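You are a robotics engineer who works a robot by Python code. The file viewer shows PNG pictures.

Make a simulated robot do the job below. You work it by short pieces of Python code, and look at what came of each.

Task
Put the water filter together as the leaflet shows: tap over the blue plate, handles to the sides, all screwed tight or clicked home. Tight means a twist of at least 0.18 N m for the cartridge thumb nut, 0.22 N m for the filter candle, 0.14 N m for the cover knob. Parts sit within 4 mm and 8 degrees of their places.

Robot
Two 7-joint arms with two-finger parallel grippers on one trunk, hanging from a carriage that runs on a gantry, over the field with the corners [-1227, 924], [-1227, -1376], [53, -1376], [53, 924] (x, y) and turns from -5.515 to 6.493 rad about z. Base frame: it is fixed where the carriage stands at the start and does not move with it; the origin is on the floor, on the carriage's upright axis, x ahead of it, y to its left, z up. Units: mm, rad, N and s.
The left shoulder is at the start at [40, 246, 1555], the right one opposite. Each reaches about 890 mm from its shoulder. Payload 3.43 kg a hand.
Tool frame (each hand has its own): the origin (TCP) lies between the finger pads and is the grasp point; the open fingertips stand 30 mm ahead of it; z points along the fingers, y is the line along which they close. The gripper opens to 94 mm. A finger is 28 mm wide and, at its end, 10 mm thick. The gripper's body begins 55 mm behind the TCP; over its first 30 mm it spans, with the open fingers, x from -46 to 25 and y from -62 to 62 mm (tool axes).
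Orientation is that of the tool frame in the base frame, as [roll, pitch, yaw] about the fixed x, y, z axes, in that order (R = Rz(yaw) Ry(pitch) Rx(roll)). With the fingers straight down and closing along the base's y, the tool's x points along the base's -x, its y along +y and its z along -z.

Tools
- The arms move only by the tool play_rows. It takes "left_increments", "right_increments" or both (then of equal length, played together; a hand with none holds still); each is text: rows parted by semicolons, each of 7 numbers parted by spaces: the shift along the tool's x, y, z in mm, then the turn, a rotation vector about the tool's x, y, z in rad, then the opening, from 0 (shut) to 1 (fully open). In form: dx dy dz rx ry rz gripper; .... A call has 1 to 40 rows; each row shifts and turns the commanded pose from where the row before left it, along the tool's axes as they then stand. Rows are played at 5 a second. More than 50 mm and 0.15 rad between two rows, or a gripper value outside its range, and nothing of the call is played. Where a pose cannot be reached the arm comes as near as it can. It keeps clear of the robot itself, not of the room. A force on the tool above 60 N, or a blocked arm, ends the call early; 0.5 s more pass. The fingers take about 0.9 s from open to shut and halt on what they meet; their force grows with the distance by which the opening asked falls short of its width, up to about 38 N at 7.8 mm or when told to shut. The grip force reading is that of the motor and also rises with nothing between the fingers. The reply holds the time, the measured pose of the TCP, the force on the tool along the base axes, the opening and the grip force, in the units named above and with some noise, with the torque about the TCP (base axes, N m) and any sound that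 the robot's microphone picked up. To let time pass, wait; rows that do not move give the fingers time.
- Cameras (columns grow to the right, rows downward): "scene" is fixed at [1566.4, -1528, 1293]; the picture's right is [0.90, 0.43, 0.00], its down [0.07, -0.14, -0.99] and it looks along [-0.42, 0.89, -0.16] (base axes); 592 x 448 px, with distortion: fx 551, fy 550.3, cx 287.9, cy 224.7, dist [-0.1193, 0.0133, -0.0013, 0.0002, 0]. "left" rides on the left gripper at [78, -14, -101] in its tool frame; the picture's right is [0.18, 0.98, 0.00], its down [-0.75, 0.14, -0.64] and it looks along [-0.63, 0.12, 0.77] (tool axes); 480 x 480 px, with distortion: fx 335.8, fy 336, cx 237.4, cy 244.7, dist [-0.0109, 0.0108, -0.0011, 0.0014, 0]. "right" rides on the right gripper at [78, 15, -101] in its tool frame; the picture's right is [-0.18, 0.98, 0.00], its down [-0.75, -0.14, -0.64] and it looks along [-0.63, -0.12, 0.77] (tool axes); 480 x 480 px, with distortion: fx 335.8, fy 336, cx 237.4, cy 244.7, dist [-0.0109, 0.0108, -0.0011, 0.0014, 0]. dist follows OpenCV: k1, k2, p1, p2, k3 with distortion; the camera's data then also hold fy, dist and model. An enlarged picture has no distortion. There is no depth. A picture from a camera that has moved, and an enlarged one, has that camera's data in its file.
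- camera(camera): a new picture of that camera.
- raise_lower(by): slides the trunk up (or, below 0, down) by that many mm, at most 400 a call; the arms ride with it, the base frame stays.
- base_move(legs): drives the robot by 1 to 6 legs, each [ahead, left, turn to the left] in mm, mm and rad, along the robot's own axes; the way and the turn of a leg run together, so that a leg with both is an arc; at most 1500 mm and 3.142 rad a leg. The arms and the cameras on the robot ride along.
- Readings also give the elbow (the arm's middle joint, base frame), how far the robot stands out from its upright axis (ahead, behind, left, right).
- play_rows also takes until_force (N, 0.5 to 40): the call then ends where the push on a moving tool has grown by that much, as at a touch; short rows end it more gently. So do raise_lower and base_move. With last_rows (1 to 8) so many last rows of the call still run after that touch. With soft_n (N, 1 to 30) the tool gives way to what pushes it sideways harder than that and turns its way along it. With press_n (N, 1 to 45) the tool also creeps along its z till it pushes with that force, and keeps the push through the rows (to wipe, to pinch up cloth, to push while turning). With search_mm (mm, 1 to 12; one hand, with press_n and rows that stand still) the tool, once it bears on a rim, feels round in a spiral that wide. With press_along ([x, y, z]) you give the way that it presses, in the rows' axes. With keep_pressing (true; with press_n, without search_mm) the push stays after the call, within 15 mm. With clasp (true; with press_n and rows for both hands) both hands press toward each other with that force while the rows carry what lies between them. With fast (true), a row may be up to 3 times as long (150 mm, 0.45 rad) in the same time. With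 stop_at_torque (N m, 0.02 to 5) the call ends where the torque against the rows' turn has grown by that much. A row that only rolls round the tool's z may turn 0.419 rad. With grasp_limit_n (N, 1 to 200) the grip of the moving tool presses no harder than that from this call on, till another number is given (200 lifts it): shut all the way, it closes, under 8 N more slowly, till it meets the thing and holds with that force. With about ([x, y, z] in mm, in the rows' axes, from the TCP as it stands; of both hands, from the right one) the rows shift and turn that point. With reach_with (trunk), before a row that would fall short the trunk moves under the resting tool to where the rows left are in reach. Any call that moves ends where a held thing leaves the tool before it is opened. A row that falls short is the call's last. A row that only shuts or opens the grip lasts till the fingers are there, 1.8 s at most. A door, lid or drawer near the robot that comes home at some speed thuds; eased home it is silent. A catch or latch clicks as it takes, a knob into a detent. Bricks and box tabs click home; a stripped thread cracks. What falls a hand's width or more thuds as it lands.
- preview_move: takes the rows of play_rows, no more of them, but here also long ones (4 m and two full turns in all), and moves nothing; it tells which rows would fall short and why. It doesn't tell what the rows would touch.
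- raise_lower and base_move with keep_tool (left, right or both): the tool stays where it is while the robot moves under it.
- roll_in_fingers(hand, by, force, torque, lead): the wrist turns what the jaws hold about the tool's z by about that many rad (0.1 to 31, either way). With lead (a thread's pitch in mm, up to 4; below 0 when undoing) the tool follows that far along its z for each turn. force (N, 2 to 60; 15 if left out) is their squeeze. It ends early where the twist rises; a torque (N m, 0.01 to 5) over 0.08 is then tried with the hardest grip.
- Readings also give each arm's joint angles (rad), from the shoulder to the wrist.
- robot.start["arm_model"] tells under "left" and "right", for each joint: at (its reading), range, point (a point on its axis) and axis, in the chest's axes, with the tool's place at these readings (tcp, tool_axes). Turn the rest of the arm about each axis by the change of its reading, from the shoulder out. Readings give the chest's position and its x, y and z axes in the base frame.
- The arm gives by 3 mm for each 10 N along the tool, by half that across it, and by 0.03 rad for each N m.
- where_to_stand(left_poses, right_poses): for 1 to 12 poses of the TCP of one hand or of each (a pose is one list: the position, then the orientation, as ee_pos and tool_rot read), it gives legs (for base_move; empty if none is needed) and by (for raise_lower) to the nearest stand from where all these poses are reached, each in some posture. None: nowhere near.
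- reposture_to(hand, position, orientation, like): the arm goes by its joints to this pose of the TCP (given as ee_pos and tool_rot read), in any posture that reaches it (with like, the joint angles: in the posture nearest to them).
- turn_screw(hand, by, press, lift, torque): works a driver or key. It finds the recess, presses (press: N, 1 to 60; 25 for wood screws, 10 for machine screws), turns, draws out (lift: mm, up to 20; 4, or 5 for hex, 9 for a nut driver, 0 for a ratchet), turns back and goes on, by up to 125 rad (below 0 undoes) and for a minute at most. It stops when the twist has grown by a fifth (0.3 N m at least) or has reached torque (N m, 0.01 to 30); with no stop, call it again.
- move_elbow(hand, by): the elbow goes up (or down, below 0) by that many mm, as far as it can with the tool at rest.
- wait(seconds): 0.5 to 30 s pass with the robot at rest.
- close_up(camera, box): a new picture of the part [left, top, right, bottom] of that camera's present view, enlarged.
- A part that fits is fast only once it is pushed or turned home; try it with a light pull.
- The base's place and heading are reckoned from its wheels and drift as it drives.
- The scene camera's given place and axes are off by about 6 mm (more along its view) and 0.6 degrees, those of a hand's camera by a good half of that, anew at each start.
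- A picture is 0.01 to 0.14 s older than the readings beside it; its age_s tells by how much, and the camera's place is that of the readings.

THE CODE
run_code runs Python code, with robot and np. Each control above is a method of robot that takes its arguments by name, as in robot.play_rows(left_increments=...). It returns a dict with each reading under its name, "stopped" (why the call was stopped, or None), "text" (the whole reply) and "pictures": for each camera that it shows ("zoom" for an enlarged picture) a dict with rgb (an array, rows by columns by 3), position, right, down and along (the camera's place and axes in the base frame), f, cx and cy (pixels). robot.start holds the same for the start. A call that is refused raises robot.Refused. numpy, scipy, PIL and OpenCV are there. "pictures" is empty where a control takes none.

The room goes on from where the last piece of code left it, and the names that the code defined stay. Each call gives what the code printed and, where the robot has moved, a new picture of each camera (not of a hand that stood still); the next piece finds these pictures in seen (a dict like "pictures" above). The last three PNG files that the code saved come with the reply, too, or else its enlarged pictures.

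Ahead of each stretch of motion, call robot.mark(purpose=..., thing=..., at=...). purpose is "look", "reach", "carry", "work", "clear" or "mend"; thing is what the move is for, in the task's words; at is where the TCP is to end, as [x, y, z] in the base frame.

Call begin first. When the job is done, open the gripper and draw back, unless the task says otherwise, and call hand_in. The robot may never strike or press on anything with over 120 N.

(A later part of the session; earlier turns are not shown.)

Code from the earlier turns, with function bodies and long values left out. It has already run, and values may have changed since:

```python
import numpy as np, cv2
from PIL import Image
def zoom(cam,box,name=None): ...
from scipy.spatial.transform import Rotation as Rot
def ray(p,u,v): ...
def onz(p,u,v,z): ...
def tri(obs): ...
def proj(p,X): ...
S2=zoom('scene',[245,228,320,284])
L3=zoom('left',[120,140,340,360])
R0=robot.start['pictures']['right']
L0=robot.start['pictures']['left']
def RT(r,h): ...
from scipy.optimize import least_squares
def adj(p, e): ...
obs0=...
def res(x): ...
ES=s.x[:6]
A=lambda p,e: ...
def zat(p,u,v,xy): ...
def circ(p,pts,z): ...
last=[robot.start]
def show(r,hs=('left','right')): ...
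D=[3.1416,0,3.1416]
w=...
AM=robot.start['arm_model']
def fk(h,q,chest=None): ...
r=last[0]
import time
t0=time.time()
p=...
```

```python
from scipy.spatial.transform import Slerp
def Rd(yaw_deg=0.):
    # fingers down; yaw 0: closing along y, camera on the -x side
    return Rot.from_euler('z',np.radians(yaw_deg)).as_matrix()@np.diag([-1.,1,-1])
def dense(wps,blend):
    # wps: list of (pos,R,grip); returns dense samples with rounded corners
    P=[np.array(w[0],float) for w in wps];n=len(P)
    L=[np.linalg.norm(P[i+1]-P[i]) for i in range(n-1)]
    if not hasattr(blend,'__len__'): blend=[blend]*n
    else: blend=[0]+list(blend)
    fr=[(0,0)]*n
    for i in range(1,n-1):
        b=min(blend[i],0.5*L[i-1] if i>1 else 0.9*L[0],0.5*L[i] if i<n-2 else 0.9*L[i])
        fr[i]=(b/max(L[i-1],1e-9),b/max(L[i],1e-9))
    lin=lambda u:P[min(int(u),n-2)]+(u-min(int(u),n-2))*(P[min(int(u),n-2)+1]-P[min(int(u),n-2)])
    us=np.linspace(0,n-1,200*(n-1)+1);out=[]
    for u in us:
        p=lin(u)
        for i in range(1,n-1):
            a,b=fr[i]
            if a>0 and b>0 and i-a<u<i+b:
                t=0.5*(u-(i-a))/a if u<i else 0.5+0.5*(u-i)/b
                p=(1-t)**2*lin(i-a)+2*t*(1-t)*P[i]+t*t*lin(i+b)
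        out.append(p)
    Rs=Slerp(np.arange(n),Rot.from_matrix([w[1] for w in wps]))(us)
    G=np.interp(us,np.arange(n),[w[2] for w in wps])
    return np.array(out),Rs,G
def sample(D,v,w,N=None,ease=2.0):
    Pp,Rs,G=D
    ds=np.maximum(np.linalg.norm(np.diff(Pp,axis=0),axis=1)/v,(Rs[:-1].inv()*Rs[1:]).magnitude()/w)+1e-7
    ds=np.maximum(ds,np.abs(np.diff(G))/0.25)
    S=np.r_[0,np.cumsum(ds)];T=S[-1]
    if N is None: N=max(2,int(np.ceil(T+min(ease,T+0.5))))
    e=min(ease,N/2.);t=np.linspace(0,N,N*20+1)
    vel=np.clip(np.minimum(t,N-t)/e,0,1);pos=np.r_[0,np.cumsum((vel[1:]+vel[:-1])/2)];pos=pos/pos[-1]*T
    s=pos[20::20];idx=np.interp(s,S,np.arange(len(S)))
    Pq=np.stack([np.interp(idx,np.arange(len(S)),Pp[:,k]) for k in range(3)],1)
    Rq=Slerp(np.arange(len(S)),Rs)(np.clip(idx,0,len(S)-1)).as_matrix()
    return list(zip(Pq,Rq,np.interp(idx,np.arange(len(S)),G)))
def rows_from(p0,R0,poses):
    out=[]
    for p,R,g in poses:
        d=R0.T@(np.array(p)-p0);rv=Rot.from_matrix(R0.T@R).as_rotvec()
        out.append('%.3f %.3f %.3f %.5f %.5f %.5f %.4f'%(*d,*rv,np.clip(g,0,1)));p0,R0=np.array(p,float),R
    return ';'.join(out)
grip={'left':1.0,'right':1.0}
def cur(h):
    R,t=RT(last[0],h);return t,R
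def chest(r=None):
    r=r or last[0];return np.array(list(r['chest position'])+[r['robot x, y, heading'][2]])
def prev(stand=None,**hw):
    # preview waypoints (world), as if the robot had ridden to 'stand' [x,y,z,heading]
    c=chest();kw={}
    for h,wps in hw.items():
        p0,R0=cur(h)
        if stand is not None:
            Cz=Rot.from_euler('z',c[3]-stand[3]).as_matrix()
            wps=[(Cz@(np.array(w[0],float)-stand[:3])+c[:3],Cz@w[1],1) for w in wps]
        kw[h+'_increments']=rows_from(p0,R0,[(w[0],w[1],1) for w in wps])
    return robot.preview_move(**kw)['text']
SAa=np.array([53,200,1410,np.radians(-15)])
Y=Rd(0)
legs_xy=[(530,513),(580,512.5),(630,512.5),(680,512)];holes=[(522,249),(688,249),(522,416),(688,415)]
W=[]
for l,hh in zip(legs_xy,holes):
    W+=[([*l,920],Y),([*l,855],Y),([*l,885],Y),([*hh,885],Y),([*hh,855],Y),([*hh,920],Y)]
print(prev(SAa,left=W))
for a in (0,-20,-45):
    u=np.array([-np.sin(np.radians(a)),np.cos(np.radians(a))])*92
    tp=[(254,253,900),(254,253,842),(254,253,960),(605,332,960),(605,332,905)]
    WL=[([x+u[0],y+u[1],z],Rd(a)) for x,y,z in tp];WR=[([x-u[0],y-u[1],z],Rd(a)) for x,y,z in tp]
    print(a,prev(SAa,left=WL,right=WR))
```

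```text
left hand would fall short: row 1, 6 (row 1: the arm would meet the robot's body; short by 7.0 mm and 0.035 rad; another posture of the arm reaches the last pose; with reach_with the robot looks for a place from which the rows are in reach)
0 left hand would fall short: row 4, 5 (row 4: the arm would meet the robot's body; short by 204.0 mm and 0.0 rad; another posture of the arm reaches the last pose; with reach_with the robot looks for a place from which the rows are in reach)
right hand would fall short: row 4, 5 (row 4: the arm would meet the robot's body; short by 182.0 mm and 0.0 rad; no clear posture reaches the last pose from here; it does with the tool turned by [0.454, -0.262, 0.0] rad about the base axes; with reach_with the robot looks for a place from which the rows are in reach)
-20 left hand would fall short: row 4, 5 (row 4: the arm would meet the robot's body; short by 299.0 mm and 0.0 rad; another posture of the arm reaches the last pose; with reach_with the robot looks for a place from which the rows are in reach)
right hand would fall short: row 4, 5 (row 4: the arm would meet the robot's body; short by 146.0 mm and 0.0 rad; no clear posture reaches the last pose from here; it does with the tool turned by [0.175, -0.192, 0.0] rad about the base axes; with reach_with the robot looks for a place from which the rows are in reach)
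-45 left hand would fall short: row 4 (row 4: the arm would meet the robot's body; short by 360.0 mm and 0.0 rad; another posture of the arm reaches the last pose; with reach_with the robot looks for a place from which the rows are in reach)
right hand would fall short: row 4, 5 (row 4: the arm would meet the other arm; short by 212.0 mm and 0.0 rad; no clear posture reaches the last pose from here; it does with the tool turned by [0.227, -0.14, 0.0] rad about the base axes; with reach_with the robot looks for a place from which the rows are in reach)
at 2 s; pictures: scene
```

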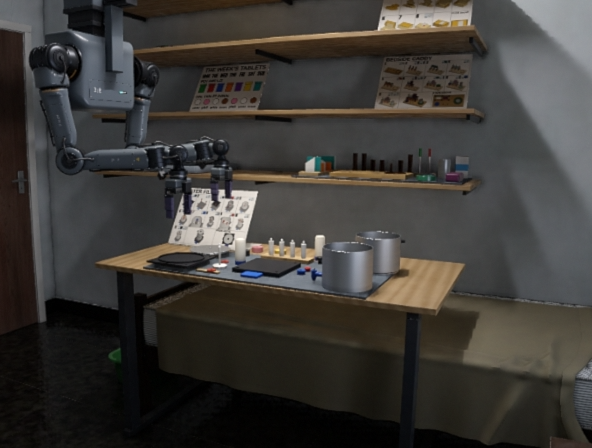

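```python
import re
def short(t): return ' / '.join(re.sub(r'; (another|no clear|the last|with reach).*','',l)[:130] for l in t.split('\n'))
for stand in ([53,270,1440,-15],[53,290,1435,-18],[53,270,1425,-15],[53,310,1430,-20]):
    S_=np.array(stand,float);S_[3]=np.radians(S_[3])
    print(stand,'legs',short(prev(S_,left=W)))
    for a in (0,-15,-25):
        u=np.array([-np.sin(np.radians(a)),np.cos(np.radians(a))])*92
        tp=[(254,253,900),(254,253,842),(254,253,945),(605,332,945),(605,332,902)]
        WL=[([x+u[0],y+u[1],z],Rd(a)) for x,y,z in tp];WR=[([x-u[0],y-u[1],z],Rd(a)) for x,y,z in tp]
        print('   ',a,short(prev(S_,left=WL,right=WR)))
```

```text
[53, 270, 1440, -15] legs left hand would fall short: row 4 (row 4: the arm would meet the other arm; short by 4.0 mm and 0.0 rad
    0 right hand would fall short: row 4, 5 (row 4: the arm would meet the robot's body; short by 145.0 mm and 0.0 rad
    -15 right hand would fall short: row 4, 5 (row 4: the arm would meet the robot's body; short by 122.0 mm and 0.0 rad
    -25 left hand would fall short: row 4 (row 4: the arm would meet the robot's body; short by 166.0 mm and 0.0 rad / right hand would fall short: row 4, 5 (row 4: the arm would meet the robot's body; short by 111.0 mm and 0.0 rad
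[53, 290, 1435, -18] legs left hand would fall short: row 4 (row 4: the arm would meet the other arm; short by 7.0 mm and 0.0 rad
    0 right hand would fall short: row 4, 5 (row 4: the arm would meet the robot's body; short by 152.0 mm and 0.0 rad
    -15 right hand would fall short: row 4, 5 (row 4: the arm would meet the robot's body; short by 128.0 mm and 0.0 rad
    -25 left hand would fall short: row 4 (row 4: the arm would meet the robot's body; short by 196.0 mm and 0.0 rad / right hand would fall short: row 4, 5 (row 4: the arm would meet the robot's body; short by 115.0 mm and 0.0 rad
[53, 270, 1425, -15] legs left hand would fall short: row 1, 4 (row 1: the arm would meet the robot's body; short by 28.0 mm and 0.087 rad
    0 right hand would fall short: row 4, 5 (row 4: the arm would meet the robot's body; short by 136.0 mm and 0.0 rad
    -15 left hand would fall short: row 4 (row 4: the arm would meet the robot's body; short by 199.0 mm and 0.0 rad / right hand would fall short: row 4, 5 (row 4: the arm would meet the robot's body; short by 124.0 mm and 0.0 rad
    -25 left hand would fall short: row 4, 5 (row 4: the arm would meet the robot's body; short by 246.0 mm and 0.0 rad / right hand would fall short: row 4, 5 (row 4: the arm would meet the robot's body; short by 113.0 mm and 0.0 rad
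[53, 310, 1430, -20] legs left hand would fall short: row 4 (row 4: the arm would meet the other arm; short by 7.0 mm and 0.0 rad
    0 right hand would fall short: row 4, 5 (row 4: the arm would meet the robot's body; short by 155.0 mm and 0.0 rad
    -15 left hand would fall short: row 4 (row 4: the arm would meet the robot's body; short by 133.0 mm and 0.0 rad / right hand would fall short: row 4, 5 (row 4: the arm would meet the robot's body; short by 130.0 mm and 0.0 rad
    -25 left hand would fall short: row 4 (row 4: the arm would meet the robot's body; short by 209.0 mm and 0.0 rad / right hand would fall short: row 4, 5 (row 4: the arm would meet the robot's body; short by 116.0 mm and 0.0 rad
at 2 s; pictures: scene
```

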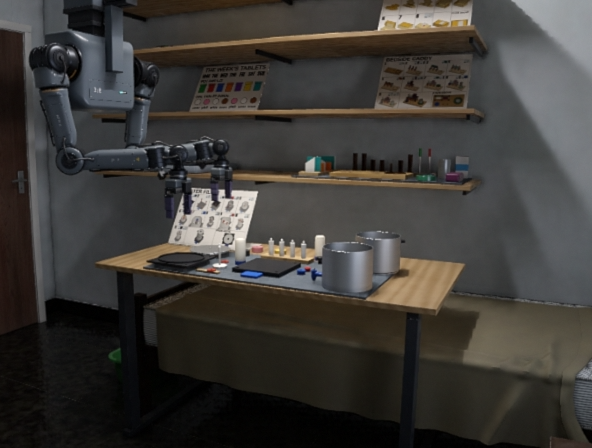

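```python
def drive_to(x,y,th_deg,**kw):
    c=chest();dth=np.radians(th_deg)-c[3]
    d=np.array([x,y])-np.array(last[0]['robot x, y, heading'][:2])
    a=-(c[3]+dth/2);Rm=np.array([[np.cos(a),-np.sin(a)],[np.sin(a),np.cos(a)]])
    k=np.sinc(dth/2/np.pi);al=Rm@d/k
    r=robot.base_move(legs=[[float(al[0]),float(al[1]),float(dth)]],**kw);show(r);print(r['robot x, y, heading'],r['chest position']);return r
robot.mark(purpose='reach',thing='legs',at=[469,559,952])
r=drive_to(51,270,-15)
print(r['pictures'].keys())
```

```text
t 4.4 stopped: None
left pos [464.7, 564.5, 1069.5] rot [3.141, 0.001, 2.878] F [0.1, 0.9, 0.1] T [0.04, 0.02, 0.02] open 94.1 grip 0.1
   q [-0.194, -0.099, 0.45, 1.986, -0.019, -1.77, -0.442] elbow [112.0, 492.1, 1218.0]
right pos [415.1, 196.2, 1047.6] rot [3.141, -0.001, 2.877] F [-0.7, 1.2, 0.1] T [-0.01, -0.01, 0.03] open 93.8 grip 0.2
   q [0.068, -0.072, -0.63, 1.606, -0.133, -1.703, 0.764] elbow [81.9, 54.9, 1221.5]
[53.8, 279.8, -0.262] [50.1, 275.2, 1556.9]
dict_keys([])
at 4 s; pictures: scene, right, left
```

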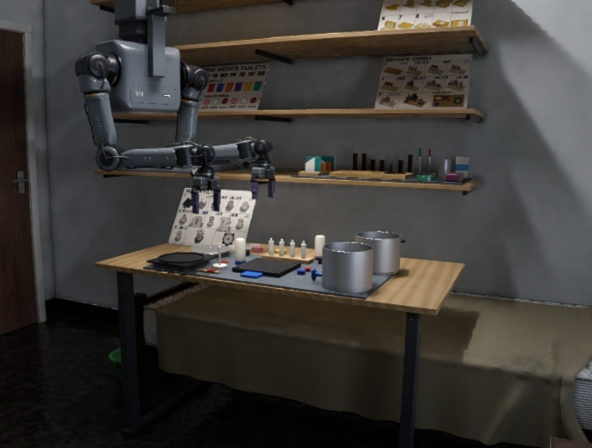

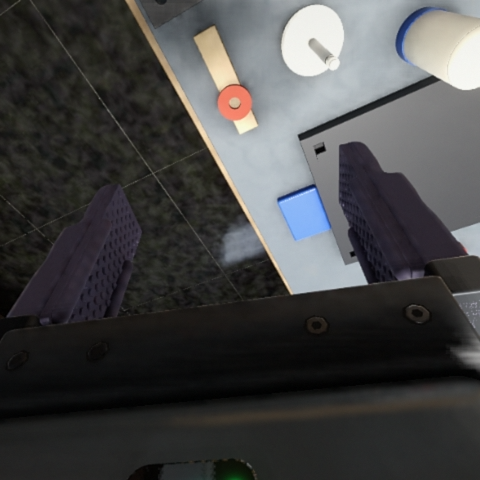

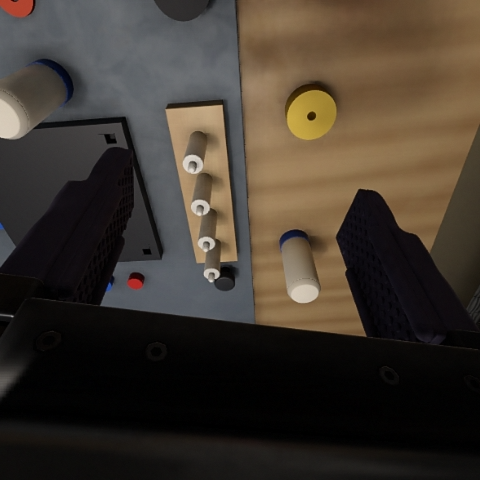

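```python
def chest(r=None):
    r=r or last[0];ax=np.array(r['chest axes']);return np.array(list(r['chest position'])+[r['robot x, y, heading'][2]])
def drive_to(x,y,th_deg,**kw):
    c=chest();dth=np.radians(th_deg)-c[3]
    d=np.array([x,y])-c[:2]
    a=-(c[3]+dth/2);Rm=np.array([[np.cos(a),-np.sin(a)],[np.sin(a),np.cos(a)]])
    k=np.sinc(dth/2/np.pi);al=Rm@d/k
    r=robot.base_move(legs=[[float(al[0]),float(al[1]),float(dth)]],**kw);show(r);print(r['robot x, y, heading'],r['chest position']);return r
Lb0=seen['left'];Rb0=seen['right']
Lb1=zoom('left',[90,110,270,290],'a.png')
Rb1=zoom('right',[180,0,380,200],'b.png')
zoom('scene',[168,184,260,254],'c.png')
r=robot.camera(camera='left');print(r.keys());print(r['text'])
```

```text
dict_keys(['stopped', 'text', 'taken', 'pictures'])
taken
at 4 s; pictures: a.png, b.png, c.png
```

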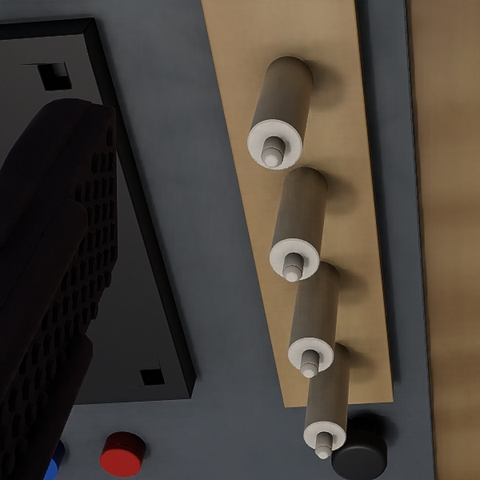

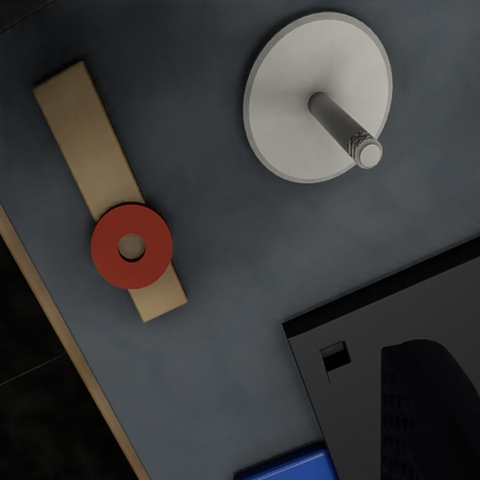

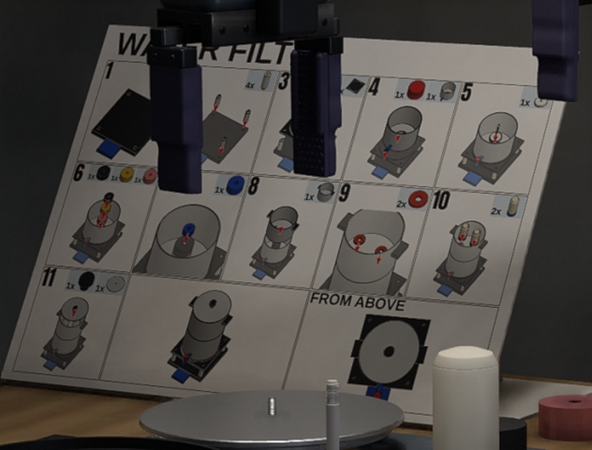

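```python
robot.mark(purpose='reach',thing='legs',at=[465,564,955])
r=robot.raise_lower(by=-112);show(r);print(r['chest position'])
Lc0=robot.camera(camera='left')['pictures']['left'];Rc0=robot.camera(camera='right')['pictures']['right']
Lc1=zoom('left',[20,150,240,370],'a.png')
Rc1=zoom('right',[220,40,480,300],'b.png')
```

```text
t 6.4 stopped: None
left pos [464.7, 564.3, 956.8] rot [3.141, 0.001, 2.878] F [-0.5, 0.3, 0.2] T [-0.01, 0.01, 0.0] open 94.1 grip 0.0
   q [-0.195, -0.099, 0.45, 1.988, -0.017, -1.77, -0.443] elbow [109.6, 495.8, 1105.1]
right pos [415.0, 196.7, 936.1] rot [3.141, -0.001, 2.877] F [0.6, 0.6, -0.5] T [0.05, -0.04, -0.04] open 93.8 grip 0.0
   q [0.066, -0.072, -0.627, 1.606, -0.141, -1.703, 0.77] elbow [83.6, 57.2, 1111.5]
[50.9, 277.4, 1444.6]
at 6 s; pictures: scene, right, left, a.png, b.png
```

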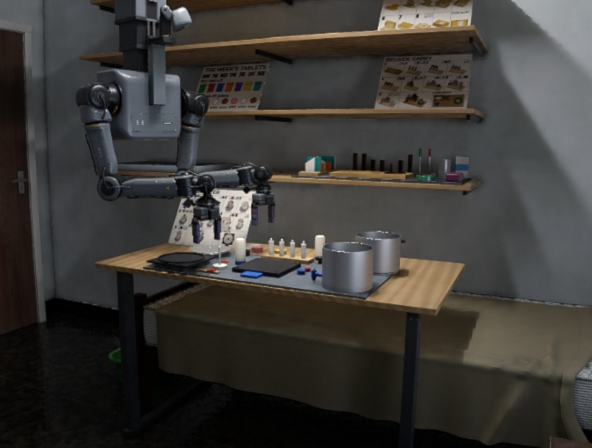

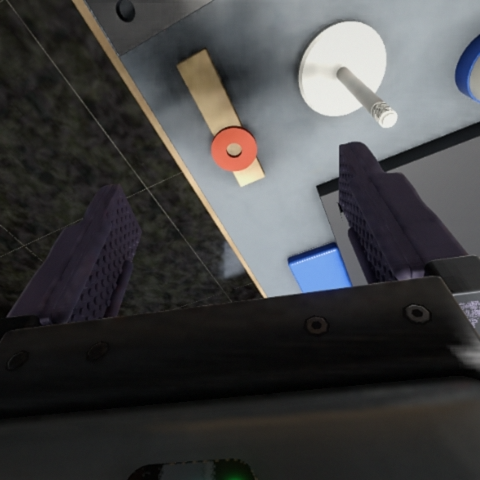

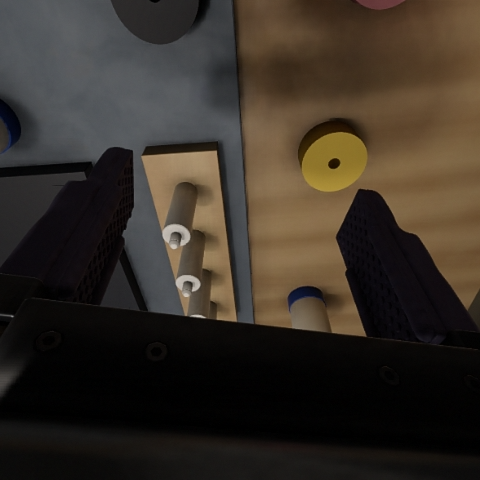

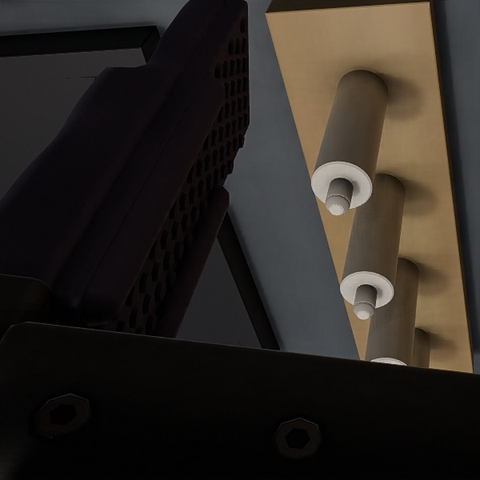

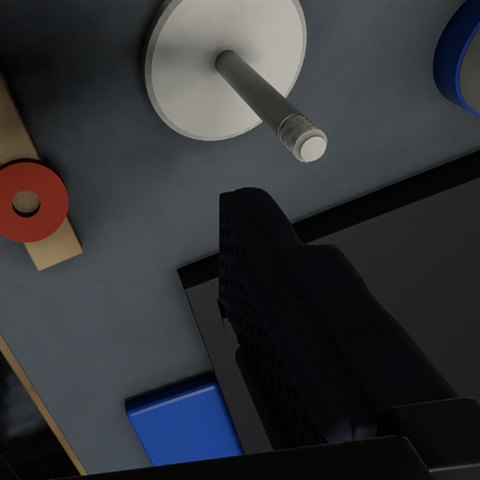

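```python
def bright(p,g=0.5,s=2):
    a=(255*(p['rgb']/255.)**g).astype(np.uint8);return cv2.resize(a,None,fx=s,fy=s,interpolation=cv2.INTER_CUBIC)
LFa=zoom('left',[80,135,170,225]);LFb=zoom('left',[310,170,400,260])
RFa=zoom('right',[80,165,170,255]);RFb=zoom('right',[305,130,395,220])
Image.fromarray(np.hstack([bright(LFa,.45,1),bright(LFb,.45,1)])).save('a.png')
Image.fromarray(np.hstack([bright(RFa,.45,1),bright(RFb,.45,1)])).save('b.png')
np.set_printoptions(precision=4,suppress=True)
for p in (Lc0,Lc1,LFa,LFb): print(p['position'],p['right'],p['along'],p['f'],p['cx'],p['cy'])
```

```text
[ 385.4  569.5 1057.9] [ 0.0783  0.997  -0.0012] [ 0.6392 -0.0511 -0.7674] 335.8 237.4 244.7
[ 385.4  569.5 1057.9] [ 0.0783  0.997  -0.0012] [ 0.6392 -0.0511 -0.7674] 727.8 474.2 206.0
[ 385.4  569.5 1057.9] [ 0.0783  0.997  -0.0012] [ 0.6392 -0.0511 -0.7674] 1780.2 837.7 583.3
[ 385.4  569.5 1057.9] [ 0.0783  0.997  -0.0012] [ 0.6392 -0.0511 -0.7674] 1790.0 -386.9 397.8
at 6 s; pictures: a.png, b.png
```

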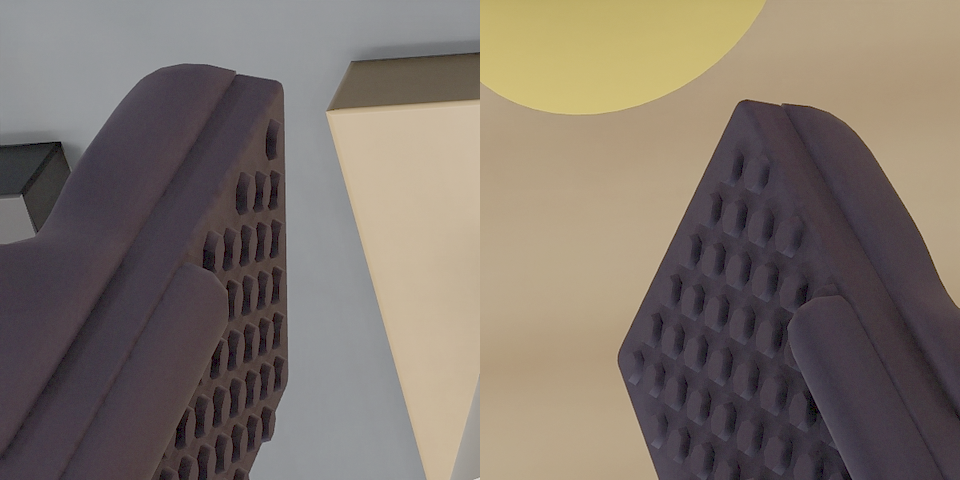

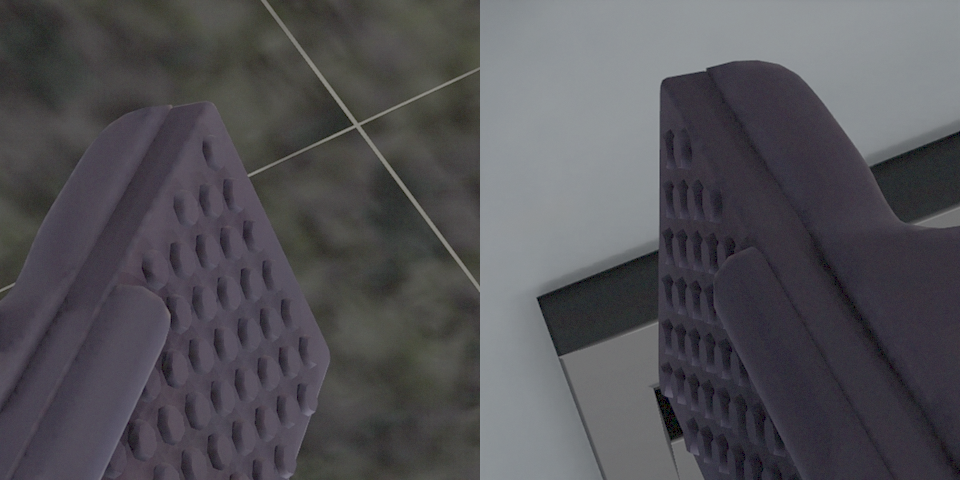

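```python
print(seen['left']['position'],seen['left']['right'],seen['left']['along'])
def mount(p,r,h):
    R,t=RT(r,h);return R.T@(p['position']-t),R.T@np.stack([p['right'],p['down'],p['along']],1)
for p,r,h in ((L0,robot.start,'left'),(Lc0,last[0],'left'),(seen['left'],last[0],'left'),(R0,robot.start,'right'),(Rc0,last[0],'right'),(seen['right'],last[0],'right')):
    m=mount(p,r,h);print(h,m[0],m[1].T.ravel())
for h in ('left','right'):
    print(fk(h,last[0][h+'_joint angles'],chest())[0],last[0][h+'_ee_pos'])
```

```text
[ 385.4  569.5 1057.9] [ 0.0783  0.997  -0.0012] [ 0.6392 -0.0511 -0.7674]
left [ 77.9078 -13.8949 -99.5304] [ 0.184   0.9829  0.0001 -0.7521  0.1408 -0.6438 -0.6327  0.1185  0.7652]
left [  77.8147  -15.5813 -101.1871] [ 0.1842  0.983   0.0016 -0.7548  0.1424 -0.6403 -0.6297  0.1168  0.7681]
left [  77.8147  -15.5813 -101.1871] [ 0.1842  0.983   0.0016 -0.7548  0.1424 -0.6403 -0.6297  0.1168  0.7681]
right [ 77.0906  15.9045 -99.2906] [-0.1868  0.9825 -0.0005 -0.7528 -0.1435 -0.6424 -0.6312 -0.1196  0.7663]
right [  77.1528   15.2387 -102.0139] [-0.1832  0.9831  0.0005 -0.7539 -0.1401 -0.6419 -0.631  -0.118   0.7667]
right [  77.1528   15.2387 -102.0139] [-0.1832  0.9831  0.0005 -0.7539 -0.1401 -0.6419 -0.631  -0.118   0.7667]
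[465.4269 564.2178 957.8149] [464.7, 564.3, 956.8]
[415.7485 197.6642 936.7053] [415.0, 196.7, 936.1]
at 6 s; pictures: none, as the robot has not moved
```

```python
def nominal(h):
    s=-1 if h=='left' else 1
    al=np.array([-0.631,-s*0.1183,0.7667]);al/=np.linalg.norm(al)
    ri=np.array([-s*0.1843,0.9829,0]);ri-=al*(ri@al);ri/=np.linalg.norm(ri)
    return np.array([78,s*14.5,-101.]),np.stack([ri,np.cross(al,ri),al],1)
def intool(p,h):
    q=dict(p);t,C=nominal(h);q['position']=t;q['right'],q['down'],q['along']=C.T;return q
OBS=[]   # (cam, stand, posekey, pic, point, u, v, sigma px)
def ob(cam,stand,p,sig=1.5,**pts):
    for n,(u,v) in pts.items(): OBS.append((cam,stand,(cam,)+tuple(np.round(p['position'],1)),p,n,u,v,sig))
for n,l in obs0.items():
    for c,p,u,v in l:
        if n in('hBL','hBR','hFL','cFL','cBL','cBR','rod','w1','w2','pink','leg1','leg2','leg3','tph','tpc','rodb','stick'): ob(c,0,p,**{n:(u,v)})
ob('s',0,S2,leg4=(463,107),hFR=(250,351),red=(492,316),nut=(442,337),cFR=(268,363))
ob('s',0,S2,sh1=(206.5,104),sh2=(290,113),sh3=(375.5,122),sh4=(462,130))
ob('l',0,L3,sh1=(342.5,270),sh2=(320,331),sh3=(301,381))
ob('l',1,Lb1,leg1=(271,162),leg2=(292,277),leg3=(309,374),leg4=(323,455),sh1=(275,144.5),sh2=(295,259.5),sh3=(310.5,356),sh4=(324.5,436),hBL=(55,76.5),hBR=(152,377),cBL=(82,36),cBR=(189,399),red=(121,463))
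ob('r',1,Rb1,rod=(370,154),w1=(131,247),hFL=(335,356),cFL=(288,339),stick=(187,303),rodb=(319,102))
ob('l',1,Lc1,leg1=(336,211),leg2=(363,315),sh1=(341.5,185),sh2=(367,289),cBL=(143,43))
ob('r',1,Rc1,rod=(313,149),w1=(26,203),cFL=(184,290),stick=(83,254),rodb=(226,62))
ob('l',1,Lb0,0.8,yel=(311.5,116.3));ob('l',1,Lc0,0.8,yel=(334,163.5))
FING=[('l',intool(LFa,'left'),1,-1,283,82),('l',intool(LFa,'left'),-1,-1,289,388),('l',intool(LFb,'left'),1,1,260,98),('l',intool(LFb,'left'),-1,1,137,358),
      ('r',intool(RFa,'right'),1,-1,213,101),('r',intool(RFa,'right'),-1,-1,332,358),('r',intool(RFb,'right'),1,1,181,79),('r',intool(RFb,'right'),-1,1,179,390)]
SAMEZ=[('leg1','leg2','leg3','leg4'),('sh1','sh2','sh3','sh4'),('hBL','hBR','hFL','hFR','cFL','cBL','cBR','cFR'),('tph','tpc')]
SAMEXY=[('leg1','sh1'),('leg2','sh2'),('leg3','sh3'),('leg4','sh4'),('rod','rodb')]
def Cm(p):
    C=np.stack([p['right'],p['down'],p['along']],1).astype(float);U,_,Vt=np.linalg.svd(C);return U@Vt
def rz(a): return np.array([[np.cos(a),-np.sin(a),0],[np.sin(a),np.cos(a),0],[0,0,1]])
def fproj(p,pos,C,X):
    c=(X-pos)@C;x,y=c[0]/c[2],c[1]/c[2]
    if 'dist' in p:
        k1,k2,p1,p2,k3=p['dist'];r2=x*x+y*y;k=1+k1*r2+k2*r2*r2
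        x,y=x*k+2*p1*x*y+p2*(r2+2*x*x),y*k+p1*(r2+2*y*y)+2*p2*x*y
    return np.array([p['f']*x+p['cx'],p.get('fy',p['f'])*y+p['cy']])
def rv(v): return cv2.Rodrigues(np.array(v,float))[0]
PTS={};CAL={'s':ES.copy(),'l':np.zeros(6),'r':np.zeros(6)};STD={};EXTRA=[]
PIV=np.array([600.,330,0])
def ba(verbose=True):
    names=sorted({o[4] for o in OBS});keys=sorted({o[2] for o in OBS if o[0]!='s'});stands=sorted({o[1] for o in OBS}-{0})
    for n in names:
        if n not in PTS:
            oo=[(o[3],o[5],o[6]) for o in OBS if o[4]==n]
            PTS[n]=tri(oo)[0] if len({o[2] for o in OBS if o[4]==n})>1 else onz(*oo[0],805.7)
    Cs=[Cm(o[3]) for o in OBS];ni={n:i for i,n in enumerate(names)};ki={k:i for i,k in enumerate(keys)};si={k:i for i,k in enumerate(stands)}
    a=21;b=a+3*len(stands);c_=b+6*len(keys)
    x0=np.r_[CAL['s'],CAL['l'],CAL['r'],14,47,30,np.array([STD.get(k,np.zeros(3)) for k in stands]).ravel(),np.zeros(6*len(keys)),np.array([PTS[n] for n in names]).ravel()]
    def res(x):
        E={'s':x[:6],'l':x[6:12],'r':x[12:18]};ER_={k:rv(v[3:]) for k,v in E.items()};St=x[a:b].reshape(-1,3);K=x[b:c_].reshape(-1,6);X=x[c_:].reshape(-1,3);out=[];cache={}
        for o,C in zip(OBS,Cs):
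            if o[2] not in cache:
                pos=o[3]['position']+C@E[o[0]][:3];C2=C@ER_[o[0]]
                if o[0]!='s':
                    k=K[ki[o[2]]];pos=pos+k[:3];C2=rv(k[3:])@C2
                    if o[1]: s_=St[si[o[1]]];Z=rz(s_[2]);pos=Z@(pos-PIV)+PIV+[s_[0],s_[1],0];C2=Z@C2
                cache[o[2]]=(pos,C2)
            out+=list((fproj(o[3],*cache[o[2]],X[ni[o[4]]])-o[5:7])/o[7])
        for c,p,sx,sy,u,v in FING:
            C=np.stack([p['right'],p['down'],p['along']],1)
            out+=list((fproj(p,p['position']+C@E[c][:3],C@ER_[c],np.array([sx*x[18],sy*x[19],x[20]]))-[u,v])/4)
        out+=list((x[18:21]-[14,47,30])/[1,1,0.7])
        out+=list(E['s'][:3]/[4,4,8])+list(E['s'][3:]/0.007)
        for c in 'lr': out+=list(E[c][:3]/2.2)+list(E[c][3:]/0.004)
        out+=list((K/[.6,.6,.6,.0015,.0015,.0015]).ravel())+list((St/[10,10,.015]).ravel())
        for g in SAMEZ:
            g=[n for n in g if n in ni];out+=[(X[ni[g[0]],2]-X[ni[n],2])/0.2 for n in g[1:]]
        for m,n in SAMEXY:
            if m in ni and n in ni: out+=list((X[ni[m],:2]-X[ni[n],:2])/0.3)
        for f in EXTRA: out+=list(f(lambda n:X[ni[n]]))
        return np.array(out)
    s=least_squares(res,x0,x_scale='jac',loss='soft_l1',f_scale=2.5,max_nfev=30);x=s.x
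    CAL.update(s=x[:6],l=x[6:12],r=x[12:18])
    for k in stands: STD[k]=x[a:b].reshape(-1,3)[si[k]]
    for n in names: PTS[n]=x[c_:].reshape(-1,3)[ni[n]]
    if verbose:
        np.set_printoptions(precision=4,suppress=True);print('cost',s.cost,len(s.fun),'\n',x[:18].reshape(3,6),x[18:21],STD)
        f=s.fun[:2*len(OBS)].reshape(-1,2)
        print('big:',[(o[0],o[1],o[4],np.round(e,1).tolist()) for o,e in zip(OBS,f) if np.abs(e).max()>2.5],'fing',np.round(s.fun[2*len(OBS):2*len(OBS)+16],1))
        np.set_printoptions(precision=1,suppress=True)
    return names
def here(X,stand):
    s_=STD.get(stand,np.zeros(3));return rz(-s_[2])@(np.array(X,float)-PIV-[s_[0],s_[1],0])+PIV
def world(X,stand):
    s_=STD.get(stand,np.zeros(3));return rz(s_[2])@(np.array(X,float)-PIV)+PIV+[s_[0],s_[1],0]
t0=time.time();nm=ba();print(time.time()-t0)
for n in nm: print(n,PTS[n],here(PTS[n],1))
```

```text
cost 28.23678391098768 260 
 [[-1.3506  0.8434 -0.4209  0.0045  0.0047 -0.0082]
 [-2.8048 -2.6934  2.4633 -0.0013 -0.0013 -0.0003]
 [ 1.9003  0.3113 -1.34    0.0004  0.006   0.0013]] [14.0155 47.9502 29.7629] {1: array([0.6706, 0.5591, 0.0018])}
big: [] fing [ 0.5 -0.5  0.  -0.5  0.1 -0.1 -0.8  0.9 -0.4 -0.2  0.1  0.5  0.3  1.
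  0.  -1.2]
8.113888025283813
cBL [505.1 431.8 806.6] [504.6 431.5 806.6]
cBR [704.2 430.5 806.6] [703.7 429.8 806.6]
cFL [504.1 232.5 806.6] [503.2 232.1 806.6]
cFR [705.2 230.2 806.6] [704.3 229.5 806.6]
hBL [521.9 414.9 806.6] [521.4 414.5 806.6]
hBR [687.8 413.6 806.6] [687.3 412.9 806.6]
hFL [520.9 249.2 806.7] [520.1 248.8 806.7]
hFR [687.4 247.2 806.6] [686.6 246.5 806.6]
leg1 [530.1 511.5 878.6] [529.8 511.1 878.6]
leg2 [579.8 511.4 878.6] [579.5 510.9 878.6]
leg3 [629.9 511.1 878.6] [629.6 510.5 878.6]
leg4 [679.5 511.  878.6] [679.2 510.3 878.6]
nut [720.4 395.4 785.2] [719.8 394.6 785.2]
pink [388. 653. 804.] [387.9 652.8 804. ]
red [754.8 377.4 803.4] [754.2 376.6 803.4]
rod [423.8 272.9 886.6] [423.  272.6 886.6]
rodb [423.9 272.8 801. ] [423.1 272.5 801. ]
sh1 [530.  511.6 866.4] [529.7 511.2 866.4]
sh2 [579.8 511.4 866.5] [579.5 510.9 866.5]
sh3 [629.9 511.1 866.4] [629.6 510.4 866.4]
sh4 [679.5 511.  866.4] [679.2 510.3 866.4]
stick [474.  197.7 796.2] [473.  197.4 796.2]
tpc [354.2 352.7 811.9] [353.6 352.5 811.9]
tph [337.4 336.1 811.9] [336.7 336.  811.9]
w1 [440.3 186.3 801.4] [439.4 186.1 801.4]
w2 [390.3 364.6 793.5] [389.7 364.4 793.5]
yel [515.4 634.9 803. ] [515.3 634.5 803. ]
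at 6 s; pictures: none, as the robot has not moved
```

```python
STAND=1
cmd={}
def start_pose(h):
    p,R=cur(h)
    if h in cmd:
        pc,Rc=cmd[h]
        if np.linalg.norm(pc-p)<3.0 and Rot.from_matrix(Rc.T@R).magnitude()<0.015: return pc,Rc
    return p,R
def go(left=None,right=None,v=40,w=0.13,blend=30,hold=0,check=True,**kw):
    hw={h:x for h,x in (('left',left),('right',right)) if x is not None};D={};S={}
    for h,wps in hw.items():
        S[h]=start_pose(h);full=[(S[h][0],S[h][1],grip[h])]
        for x in wps: full.append((np.array(x[0],float),x[1] if len(x)>1 and x[1] is not None else full[-1][1],x[2] if len(x)>2 else full[-1][2]))
        D[h]=dense(full,blend)
    N=max(len(sample(D[h],v,w)) for h in D)
    P={h:sample(D[h],v,w,N) for h in D}
    for h in P: P[h]+=[P[h][-1]]*hold
    args={h+'_increments':rows_from(*S[h],P[h]) for h in P}
    if check:
        t=robot.preview_move(**args)['text']
        if 'every row' not in t: raise RuntimeError(t)
    r=robot.play_rows(**args,**kw)
    for h in P:
        if r['stopped'] is None and not any(k in kw for k in('press_n','soft_n')): cmd[h]=(P[h][-1][0],P[h][-1][1])
        else: cmd.pop(h,None)
        grip[h]=float(P[h][-1][2])
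    print('rows',N+hold);show(r,tuple(P));return r
def setgrip(h,g,n=1,**kw):
    r=robot.play_rows(**{h+'_increments':';'.join(['0 0 0 0 0 0 %.4f'%g]*n)},**kw);grip[h]=g;show(r,(h,));return r
def cal(p,cam): return adj(p,CAL[cam[0]])
robot.mark(purpose='reach',thing='leg 1',at=[529.7,511.2,920])
r=go(left=[([529.7,511.2,920],Rd(0),0.5)],right=[([205,95,950],Rd(-15),1.0)])
Ld0=robot.camera(camera='left')['pictures']['left'];Rd0=robot.camera(camera='right')['pictures']['right']
Ld1=zoom('left',[150,100,330,280],'a.png')
print(proj(cal(Ld1,'l'),[here(PTS['sh1'],1),here(PTS['leg1'],1)]))
```

```text
rows 8
t 8.8 stopped: None
left pos [529.3, 509.9, 920.2] rot [-3.14, -0.001, -3.141] F [0.2, 0.0, -0.1] T [-0.02, 0.0, 0.0] open 52.1 grip 0.2
   q [-0.051, 0.0, 0.248, 1.721, 0.112, -1.67, -0.096] elbow [169.4, 507.5, 1102.8]
right pos [205.0, 96.0, 949.1] rot [3.141, -0.001, 2.877] F [-0.1, 0.5, -0.7] T [-0.01, 0.02, 0.03] open 93.8 grip 0.0
   q [-0.543, 0.304, -0.475, 2.243, -0.126, -1.628, 0.682] elbow [-140.8, -16.1, 1146.9]
  | left joints allow a turn about the tool's z of: [4.014, -4.014]
  | right joints allow a turn about the tool's z of: [2.793, -3.84]
[[254.3 200. ]
 [255.  234.1]]
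at 9 s; pictures: scene, right, left, a.png
```

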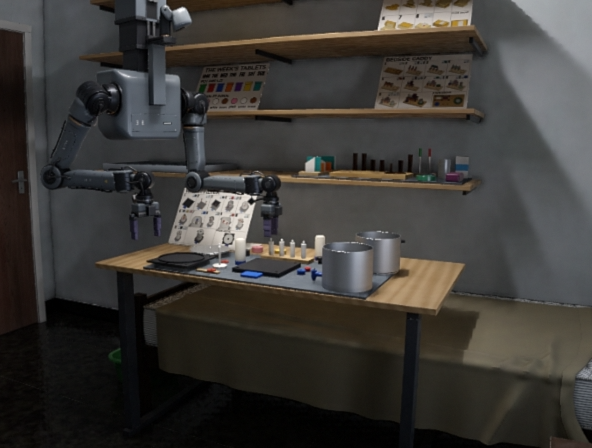

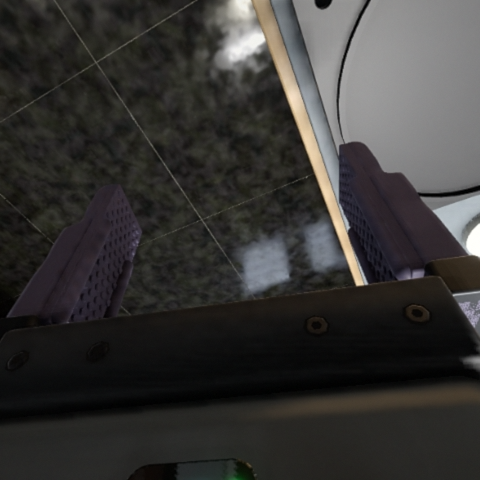

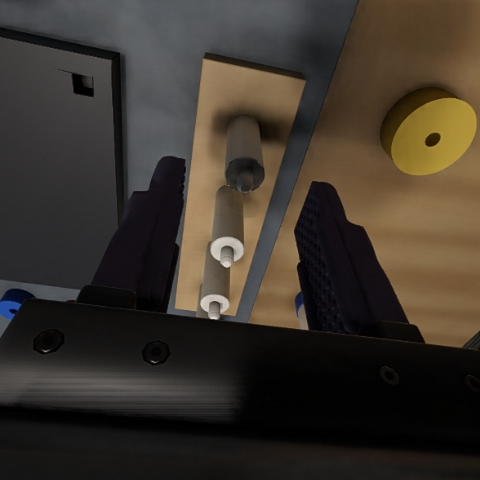

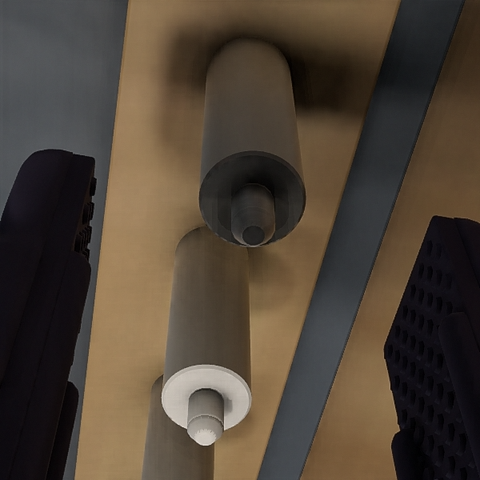

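```python
ob('l',1,Ld1,sh1=(252.5,198),leg1=(254,236),sh2=(206.5,398),leg2=(204.5,438))
robot.mark(purpose='reach',thing='leg 1',at=[529.7,511.2,858])
r=go(left=[([529.7,511.2,858],Rd(0),0.45)],v=25)
r=setgrip('left',0)
Le0=robot.camera(camera='left')['pictures']['left']
robot.mark(purpose='carry',thing='leg 1',at=[520.2,248.7,880])
r=go(left=[([529.7,511.2,888],Rd(0),0)],v=15)
Image.fromarray(Le0['rgb']).save('a.png')
Sx=zoom('scene',[245,215,305,275],'b.png')
zoom('scene',[176,190,256,222],'c.png')
```

```text
rows 5
t 10.3 stopped: None
left pos [530.1, 510.1, 859.2] rot [-3.14, -0.001, -3.141] F [0.2, -0.2, -1.0] T [-0.02, 0.02, -0.01] open 42.2 grip 0.1
   q [-0.035, -0.016, 0.265, 1.543, 0.103, -1.504, -0.106] elbow [170.5, 499.9, 1104.5]
  | left joints allow a turn about the tool's z of: [4.887, -2.618]
t 11.2 stopped: None
left pos [529.9, 510.1, 858.9] rot [-3.14, -0.001, -3.141] F [0.6, -0.5, -0.5] T [-0.02, 0.0, -0.02] open 18.8 grip 37.9
   q [-0.037, -0.016, 0.265, 1.543, 0.103, -1.503, -0.106] elbow [170.5, 499.9, 1104.5]
  | left joints allow a turn about the tool's z of: [4.887, -2.618]
rows 5
t 12.5 stopped: None
left pos [529.3, 509.3, 887.3] rot [-3.14, -0.001, -3.141] F [-0.4, -0.3, 0.4] T [-0.01, 0.0, -0.02] open 18.8 grip 37.5
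   q [-0.047, -0.01, 0.253, 1.634, 0.108, -1.583, -0.099] elbow [169.8, 503.0, 1103.5]
  | left joints allow a turn about the tool's z of: [4.189, -4.189]
at 13 s; pictures: scene, left, a.png, b.png, c.png
```

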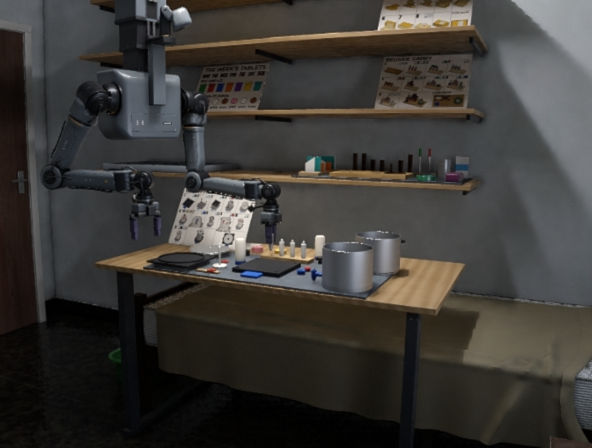

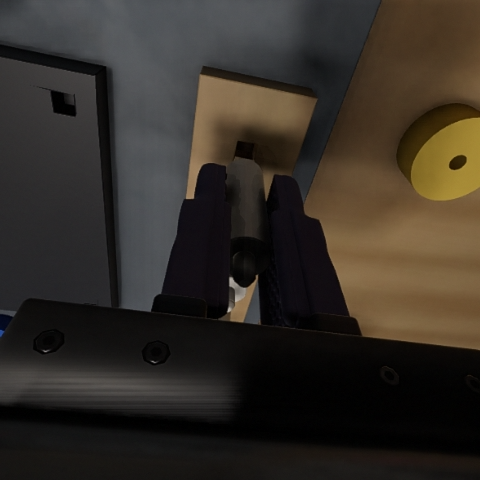

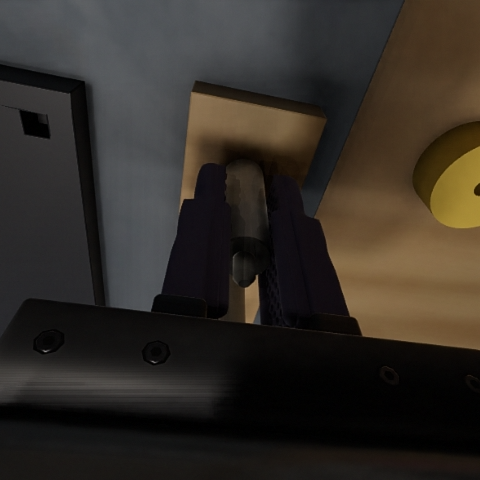

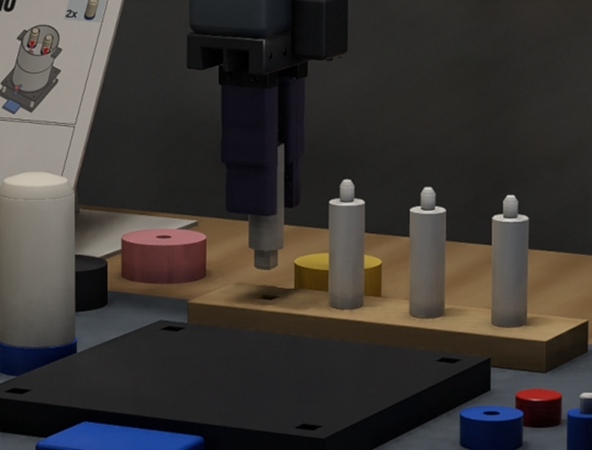

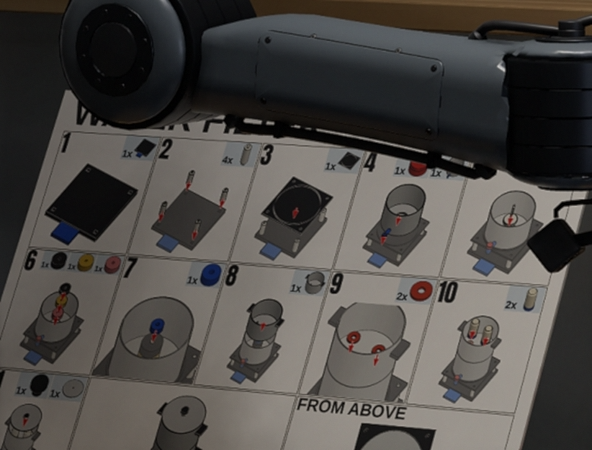

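```python
Lf0=robot.camera(camera='left')['pictures']['left']
Lf1=zoom('left',[205,120,285,200])
Lf2=zoom('left',[30,60,110,140])
sp=zoom('scene',[262,236,282,258])
Image.fromarray(np.hstack([bright(Lf1,.5,1),bright(Lf2,.5,1)])).save('a.png')
Image.fromarray(bright(sp,.6,1)).save('c.png')
H={n:here(PTS[n],1) for n in ('hFL','hFR','hBL','hBR')}
r=go(left=[([530,470,890],Rd(0),0),([H['hFL'][0],H['hFL'][1],888],Rd(-0.4),0)])
Lg0=robot.camera(camera='left')['pictures']['left']
Lg1=zoom('left',[205,120,285,200])
Image.fromarray(bright(Lg1,.5,1)).save('b.png')
```

```text
rows 9
t 14.8 stopped: None
left pos [518.5, 246.5, 888.6] rot [3.139, -0.001, 3.132] F [0.0, 1.0, 0.0] T [-0.01, 0.02, 0.0] open 18.8 grip 38.0
   q [0.164, -0.072, -0.393, 1.374, 0.302, -1.553, 0.351] elbow [224.0, 447.1, 1115.3]
  | left joints allow a turn about the tool's z of: [6.109, -1.396]
at 15 s; pictures: scene, left, a.png, c.png, b.png
```

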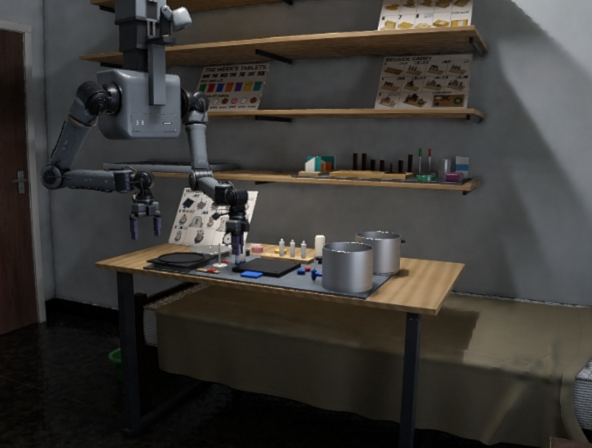

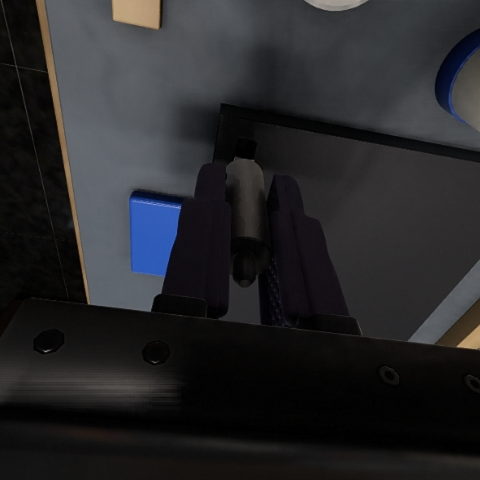

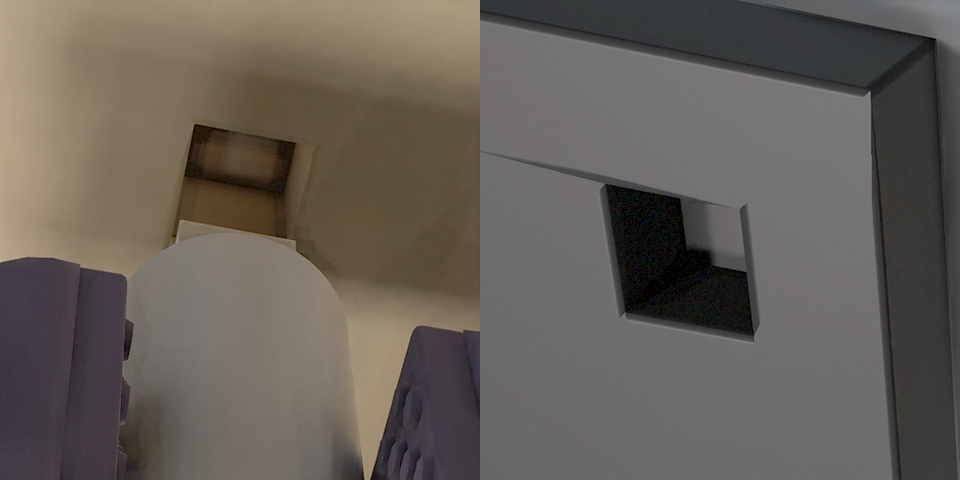

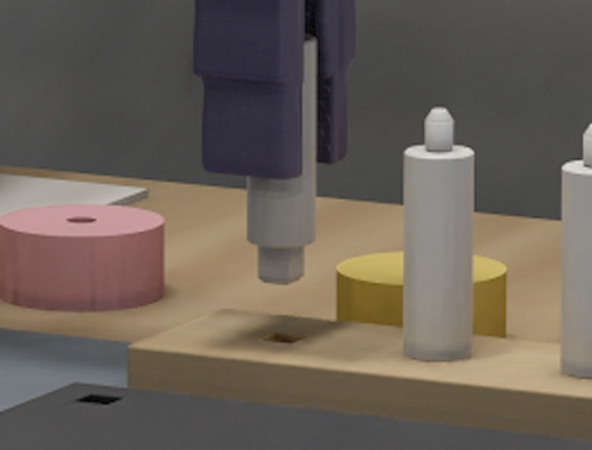

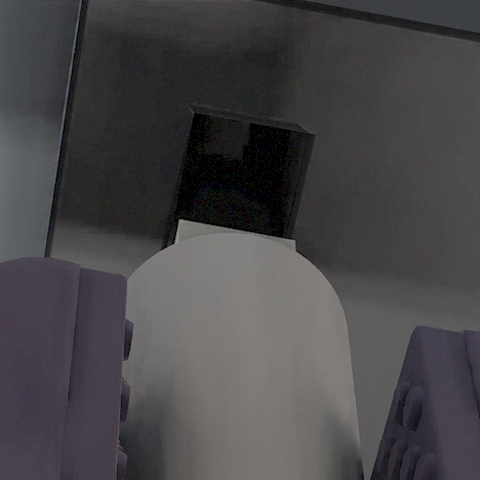

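```python
def tl(p,h,u,v,zt):
    q=adj(intool(p,h),CAL[h[0]]);return onz(q,u,v,zt)
np.set_printoptions(precision=2,suppress=True)
print('cam',Lf1['position'],Lg1['position'])
for p,pts,zt in ((Lf1,[(194,122),(315,146)],887.6-806.5),(Lg1,[(190,106),(316,132),(192,112),(308,137)],888.4-806.5),(Lg1,[(179,220),(296,241)],858.6-806.5+9)):
    print([tl(p,'left',u,v,zt) for u,v in pts])
print([onz(cal(Lf2,'l'),u-480,v,806.5) for u,v in ((600,184),(747,204),(760,327),(619,318),(752,342))])
print([onz(cal(Lg1,'l'),u,v,806.5) for u,v in ((190,106),(316,132))],H['hFL'],cmd['left'][0])
```

```text
cam [451.4 494.8 988.4] [442.1 232.6 988.9]
[array([ 4.31, -3.89, 81.1 ]), array([ 4.11,  7.54, 81.1 ])]
[array([ 5.4 , -4.47, 81.9 ]), array([ 5.11,  7.44, 81.9 ]), array([ 4.88, -4.19, 81.9 ]), array([ 4.51,  6.82, 81.9 ])]
[array([ 3.92, -5.07, 61.1 ]), array([ 3.87,  5.03, 61.1 ])]
[array([517.02, 407.82, 806.5 ]), array([516.41, 419.78, 806.5 ]), array([526.87, 419.62, 806.5 ]), array([528.33, 407.55, 806.5 ]), array([528.36, 418.76, 806.5 ])]
[array([514.76, 242.4 , 806.5 ]), array([515.18, 254.29, 806.5 ])] [520.12 248.81 806.65] [520.12 248.81 888.  ]
at 15 s; pictures: none, as the robot has not moved
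```

```python
p=cmd['left'][0]+[-0.3,1.5,0]
robot.mark(purpose='work',thing='leg 1',at=[p[0],p[1],857])
r=go(left=[([p[0],p[1],874],Rd(-0.4),0),([p[0],p[1],855],Rd(-0.4),0)],v=5,blend=3,until_force=12)
print(r['text'])
```

```text
rows 9
t 17.2 stopped: stopped in row 9 (left hand): the force on the tool changed by as much as was asked; the commanded pose now lies on the row's line, as far along as the tool got
left pos [520.2, 249.4, 859.8] rot [-3.141, -0.003, 3.132] F [-3.0, -0.3, 1.1] T [-0.16, 0.03, 0.04] open 18.8 grip 37.8
   q [0.164, -0.094, -0.358, 1.281, 0.283, -1.466, 0.34] elbow [223.0, 441.4, 1120.4]
  | left joints allow a turn about the tool's z of: [6.109, -0.873]
  | heard: snap
  | stopped in row 9 (left hand): the force on the tool changed by as much as was asked; the commanded pose now lies on the row's line, as far along as the tool got
time_s: 17.2
left_ee_pos: [520.2, 249.4, 859.8]
left_tool_rot: [-3.141, -0.003, 3.132]
left_contact_force: [-3.0, -0.3, 1.1]
left_wrist_torque: [-0.16, 0.03, 0.04]
left_opening: 18.8
left_finger_force: 37.8
left_joint angles: [0.164, -0.094, -0.358, 1.281, 0.283, -1.466, 0.34]
left_elbow: [223.0, 441.4, 1120.4]
right_ee_pos: [204.6, 96.1, 949.0]
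right_tool_rot: [3.141, -0.001, 2.877]
right_contact_force: [-0.2, 0.6, -0.6]
right_wrist_torque: [0.0, 0.0, -0.04]
right_opening: 93.8
right_finger_force: 0.0
right_joint angles: [-0.541, 0.304, -0.475, 2.243, -0.126, -1.63, 0.682]
right_elbow: [-140.8, -16.1, 1146.9]
left joints allow a turn about the tool's z of: [6.109, -0.873]
trunk travel left (down, up): [-597.0, 184.0]
robot x, y, heading: [49.6, 276.4, -0.264]
stands out: [509.0, 184.0, 309.0, 407.0]
chest position: [50.6, 277.4, 1444.5]
chest axes: [[0.9656, -0.2601, -0.0003], [0.2601, 0.9656, -0.0001], [0.0004, 0.0, 1.0]]
heard: snap
stopped in row 9 (left hand): the force on the tool changed by as much as was asked; the commanded pose now lies on the row's line, as far along as the tool got
at 17 s; pictures: scene, left
```

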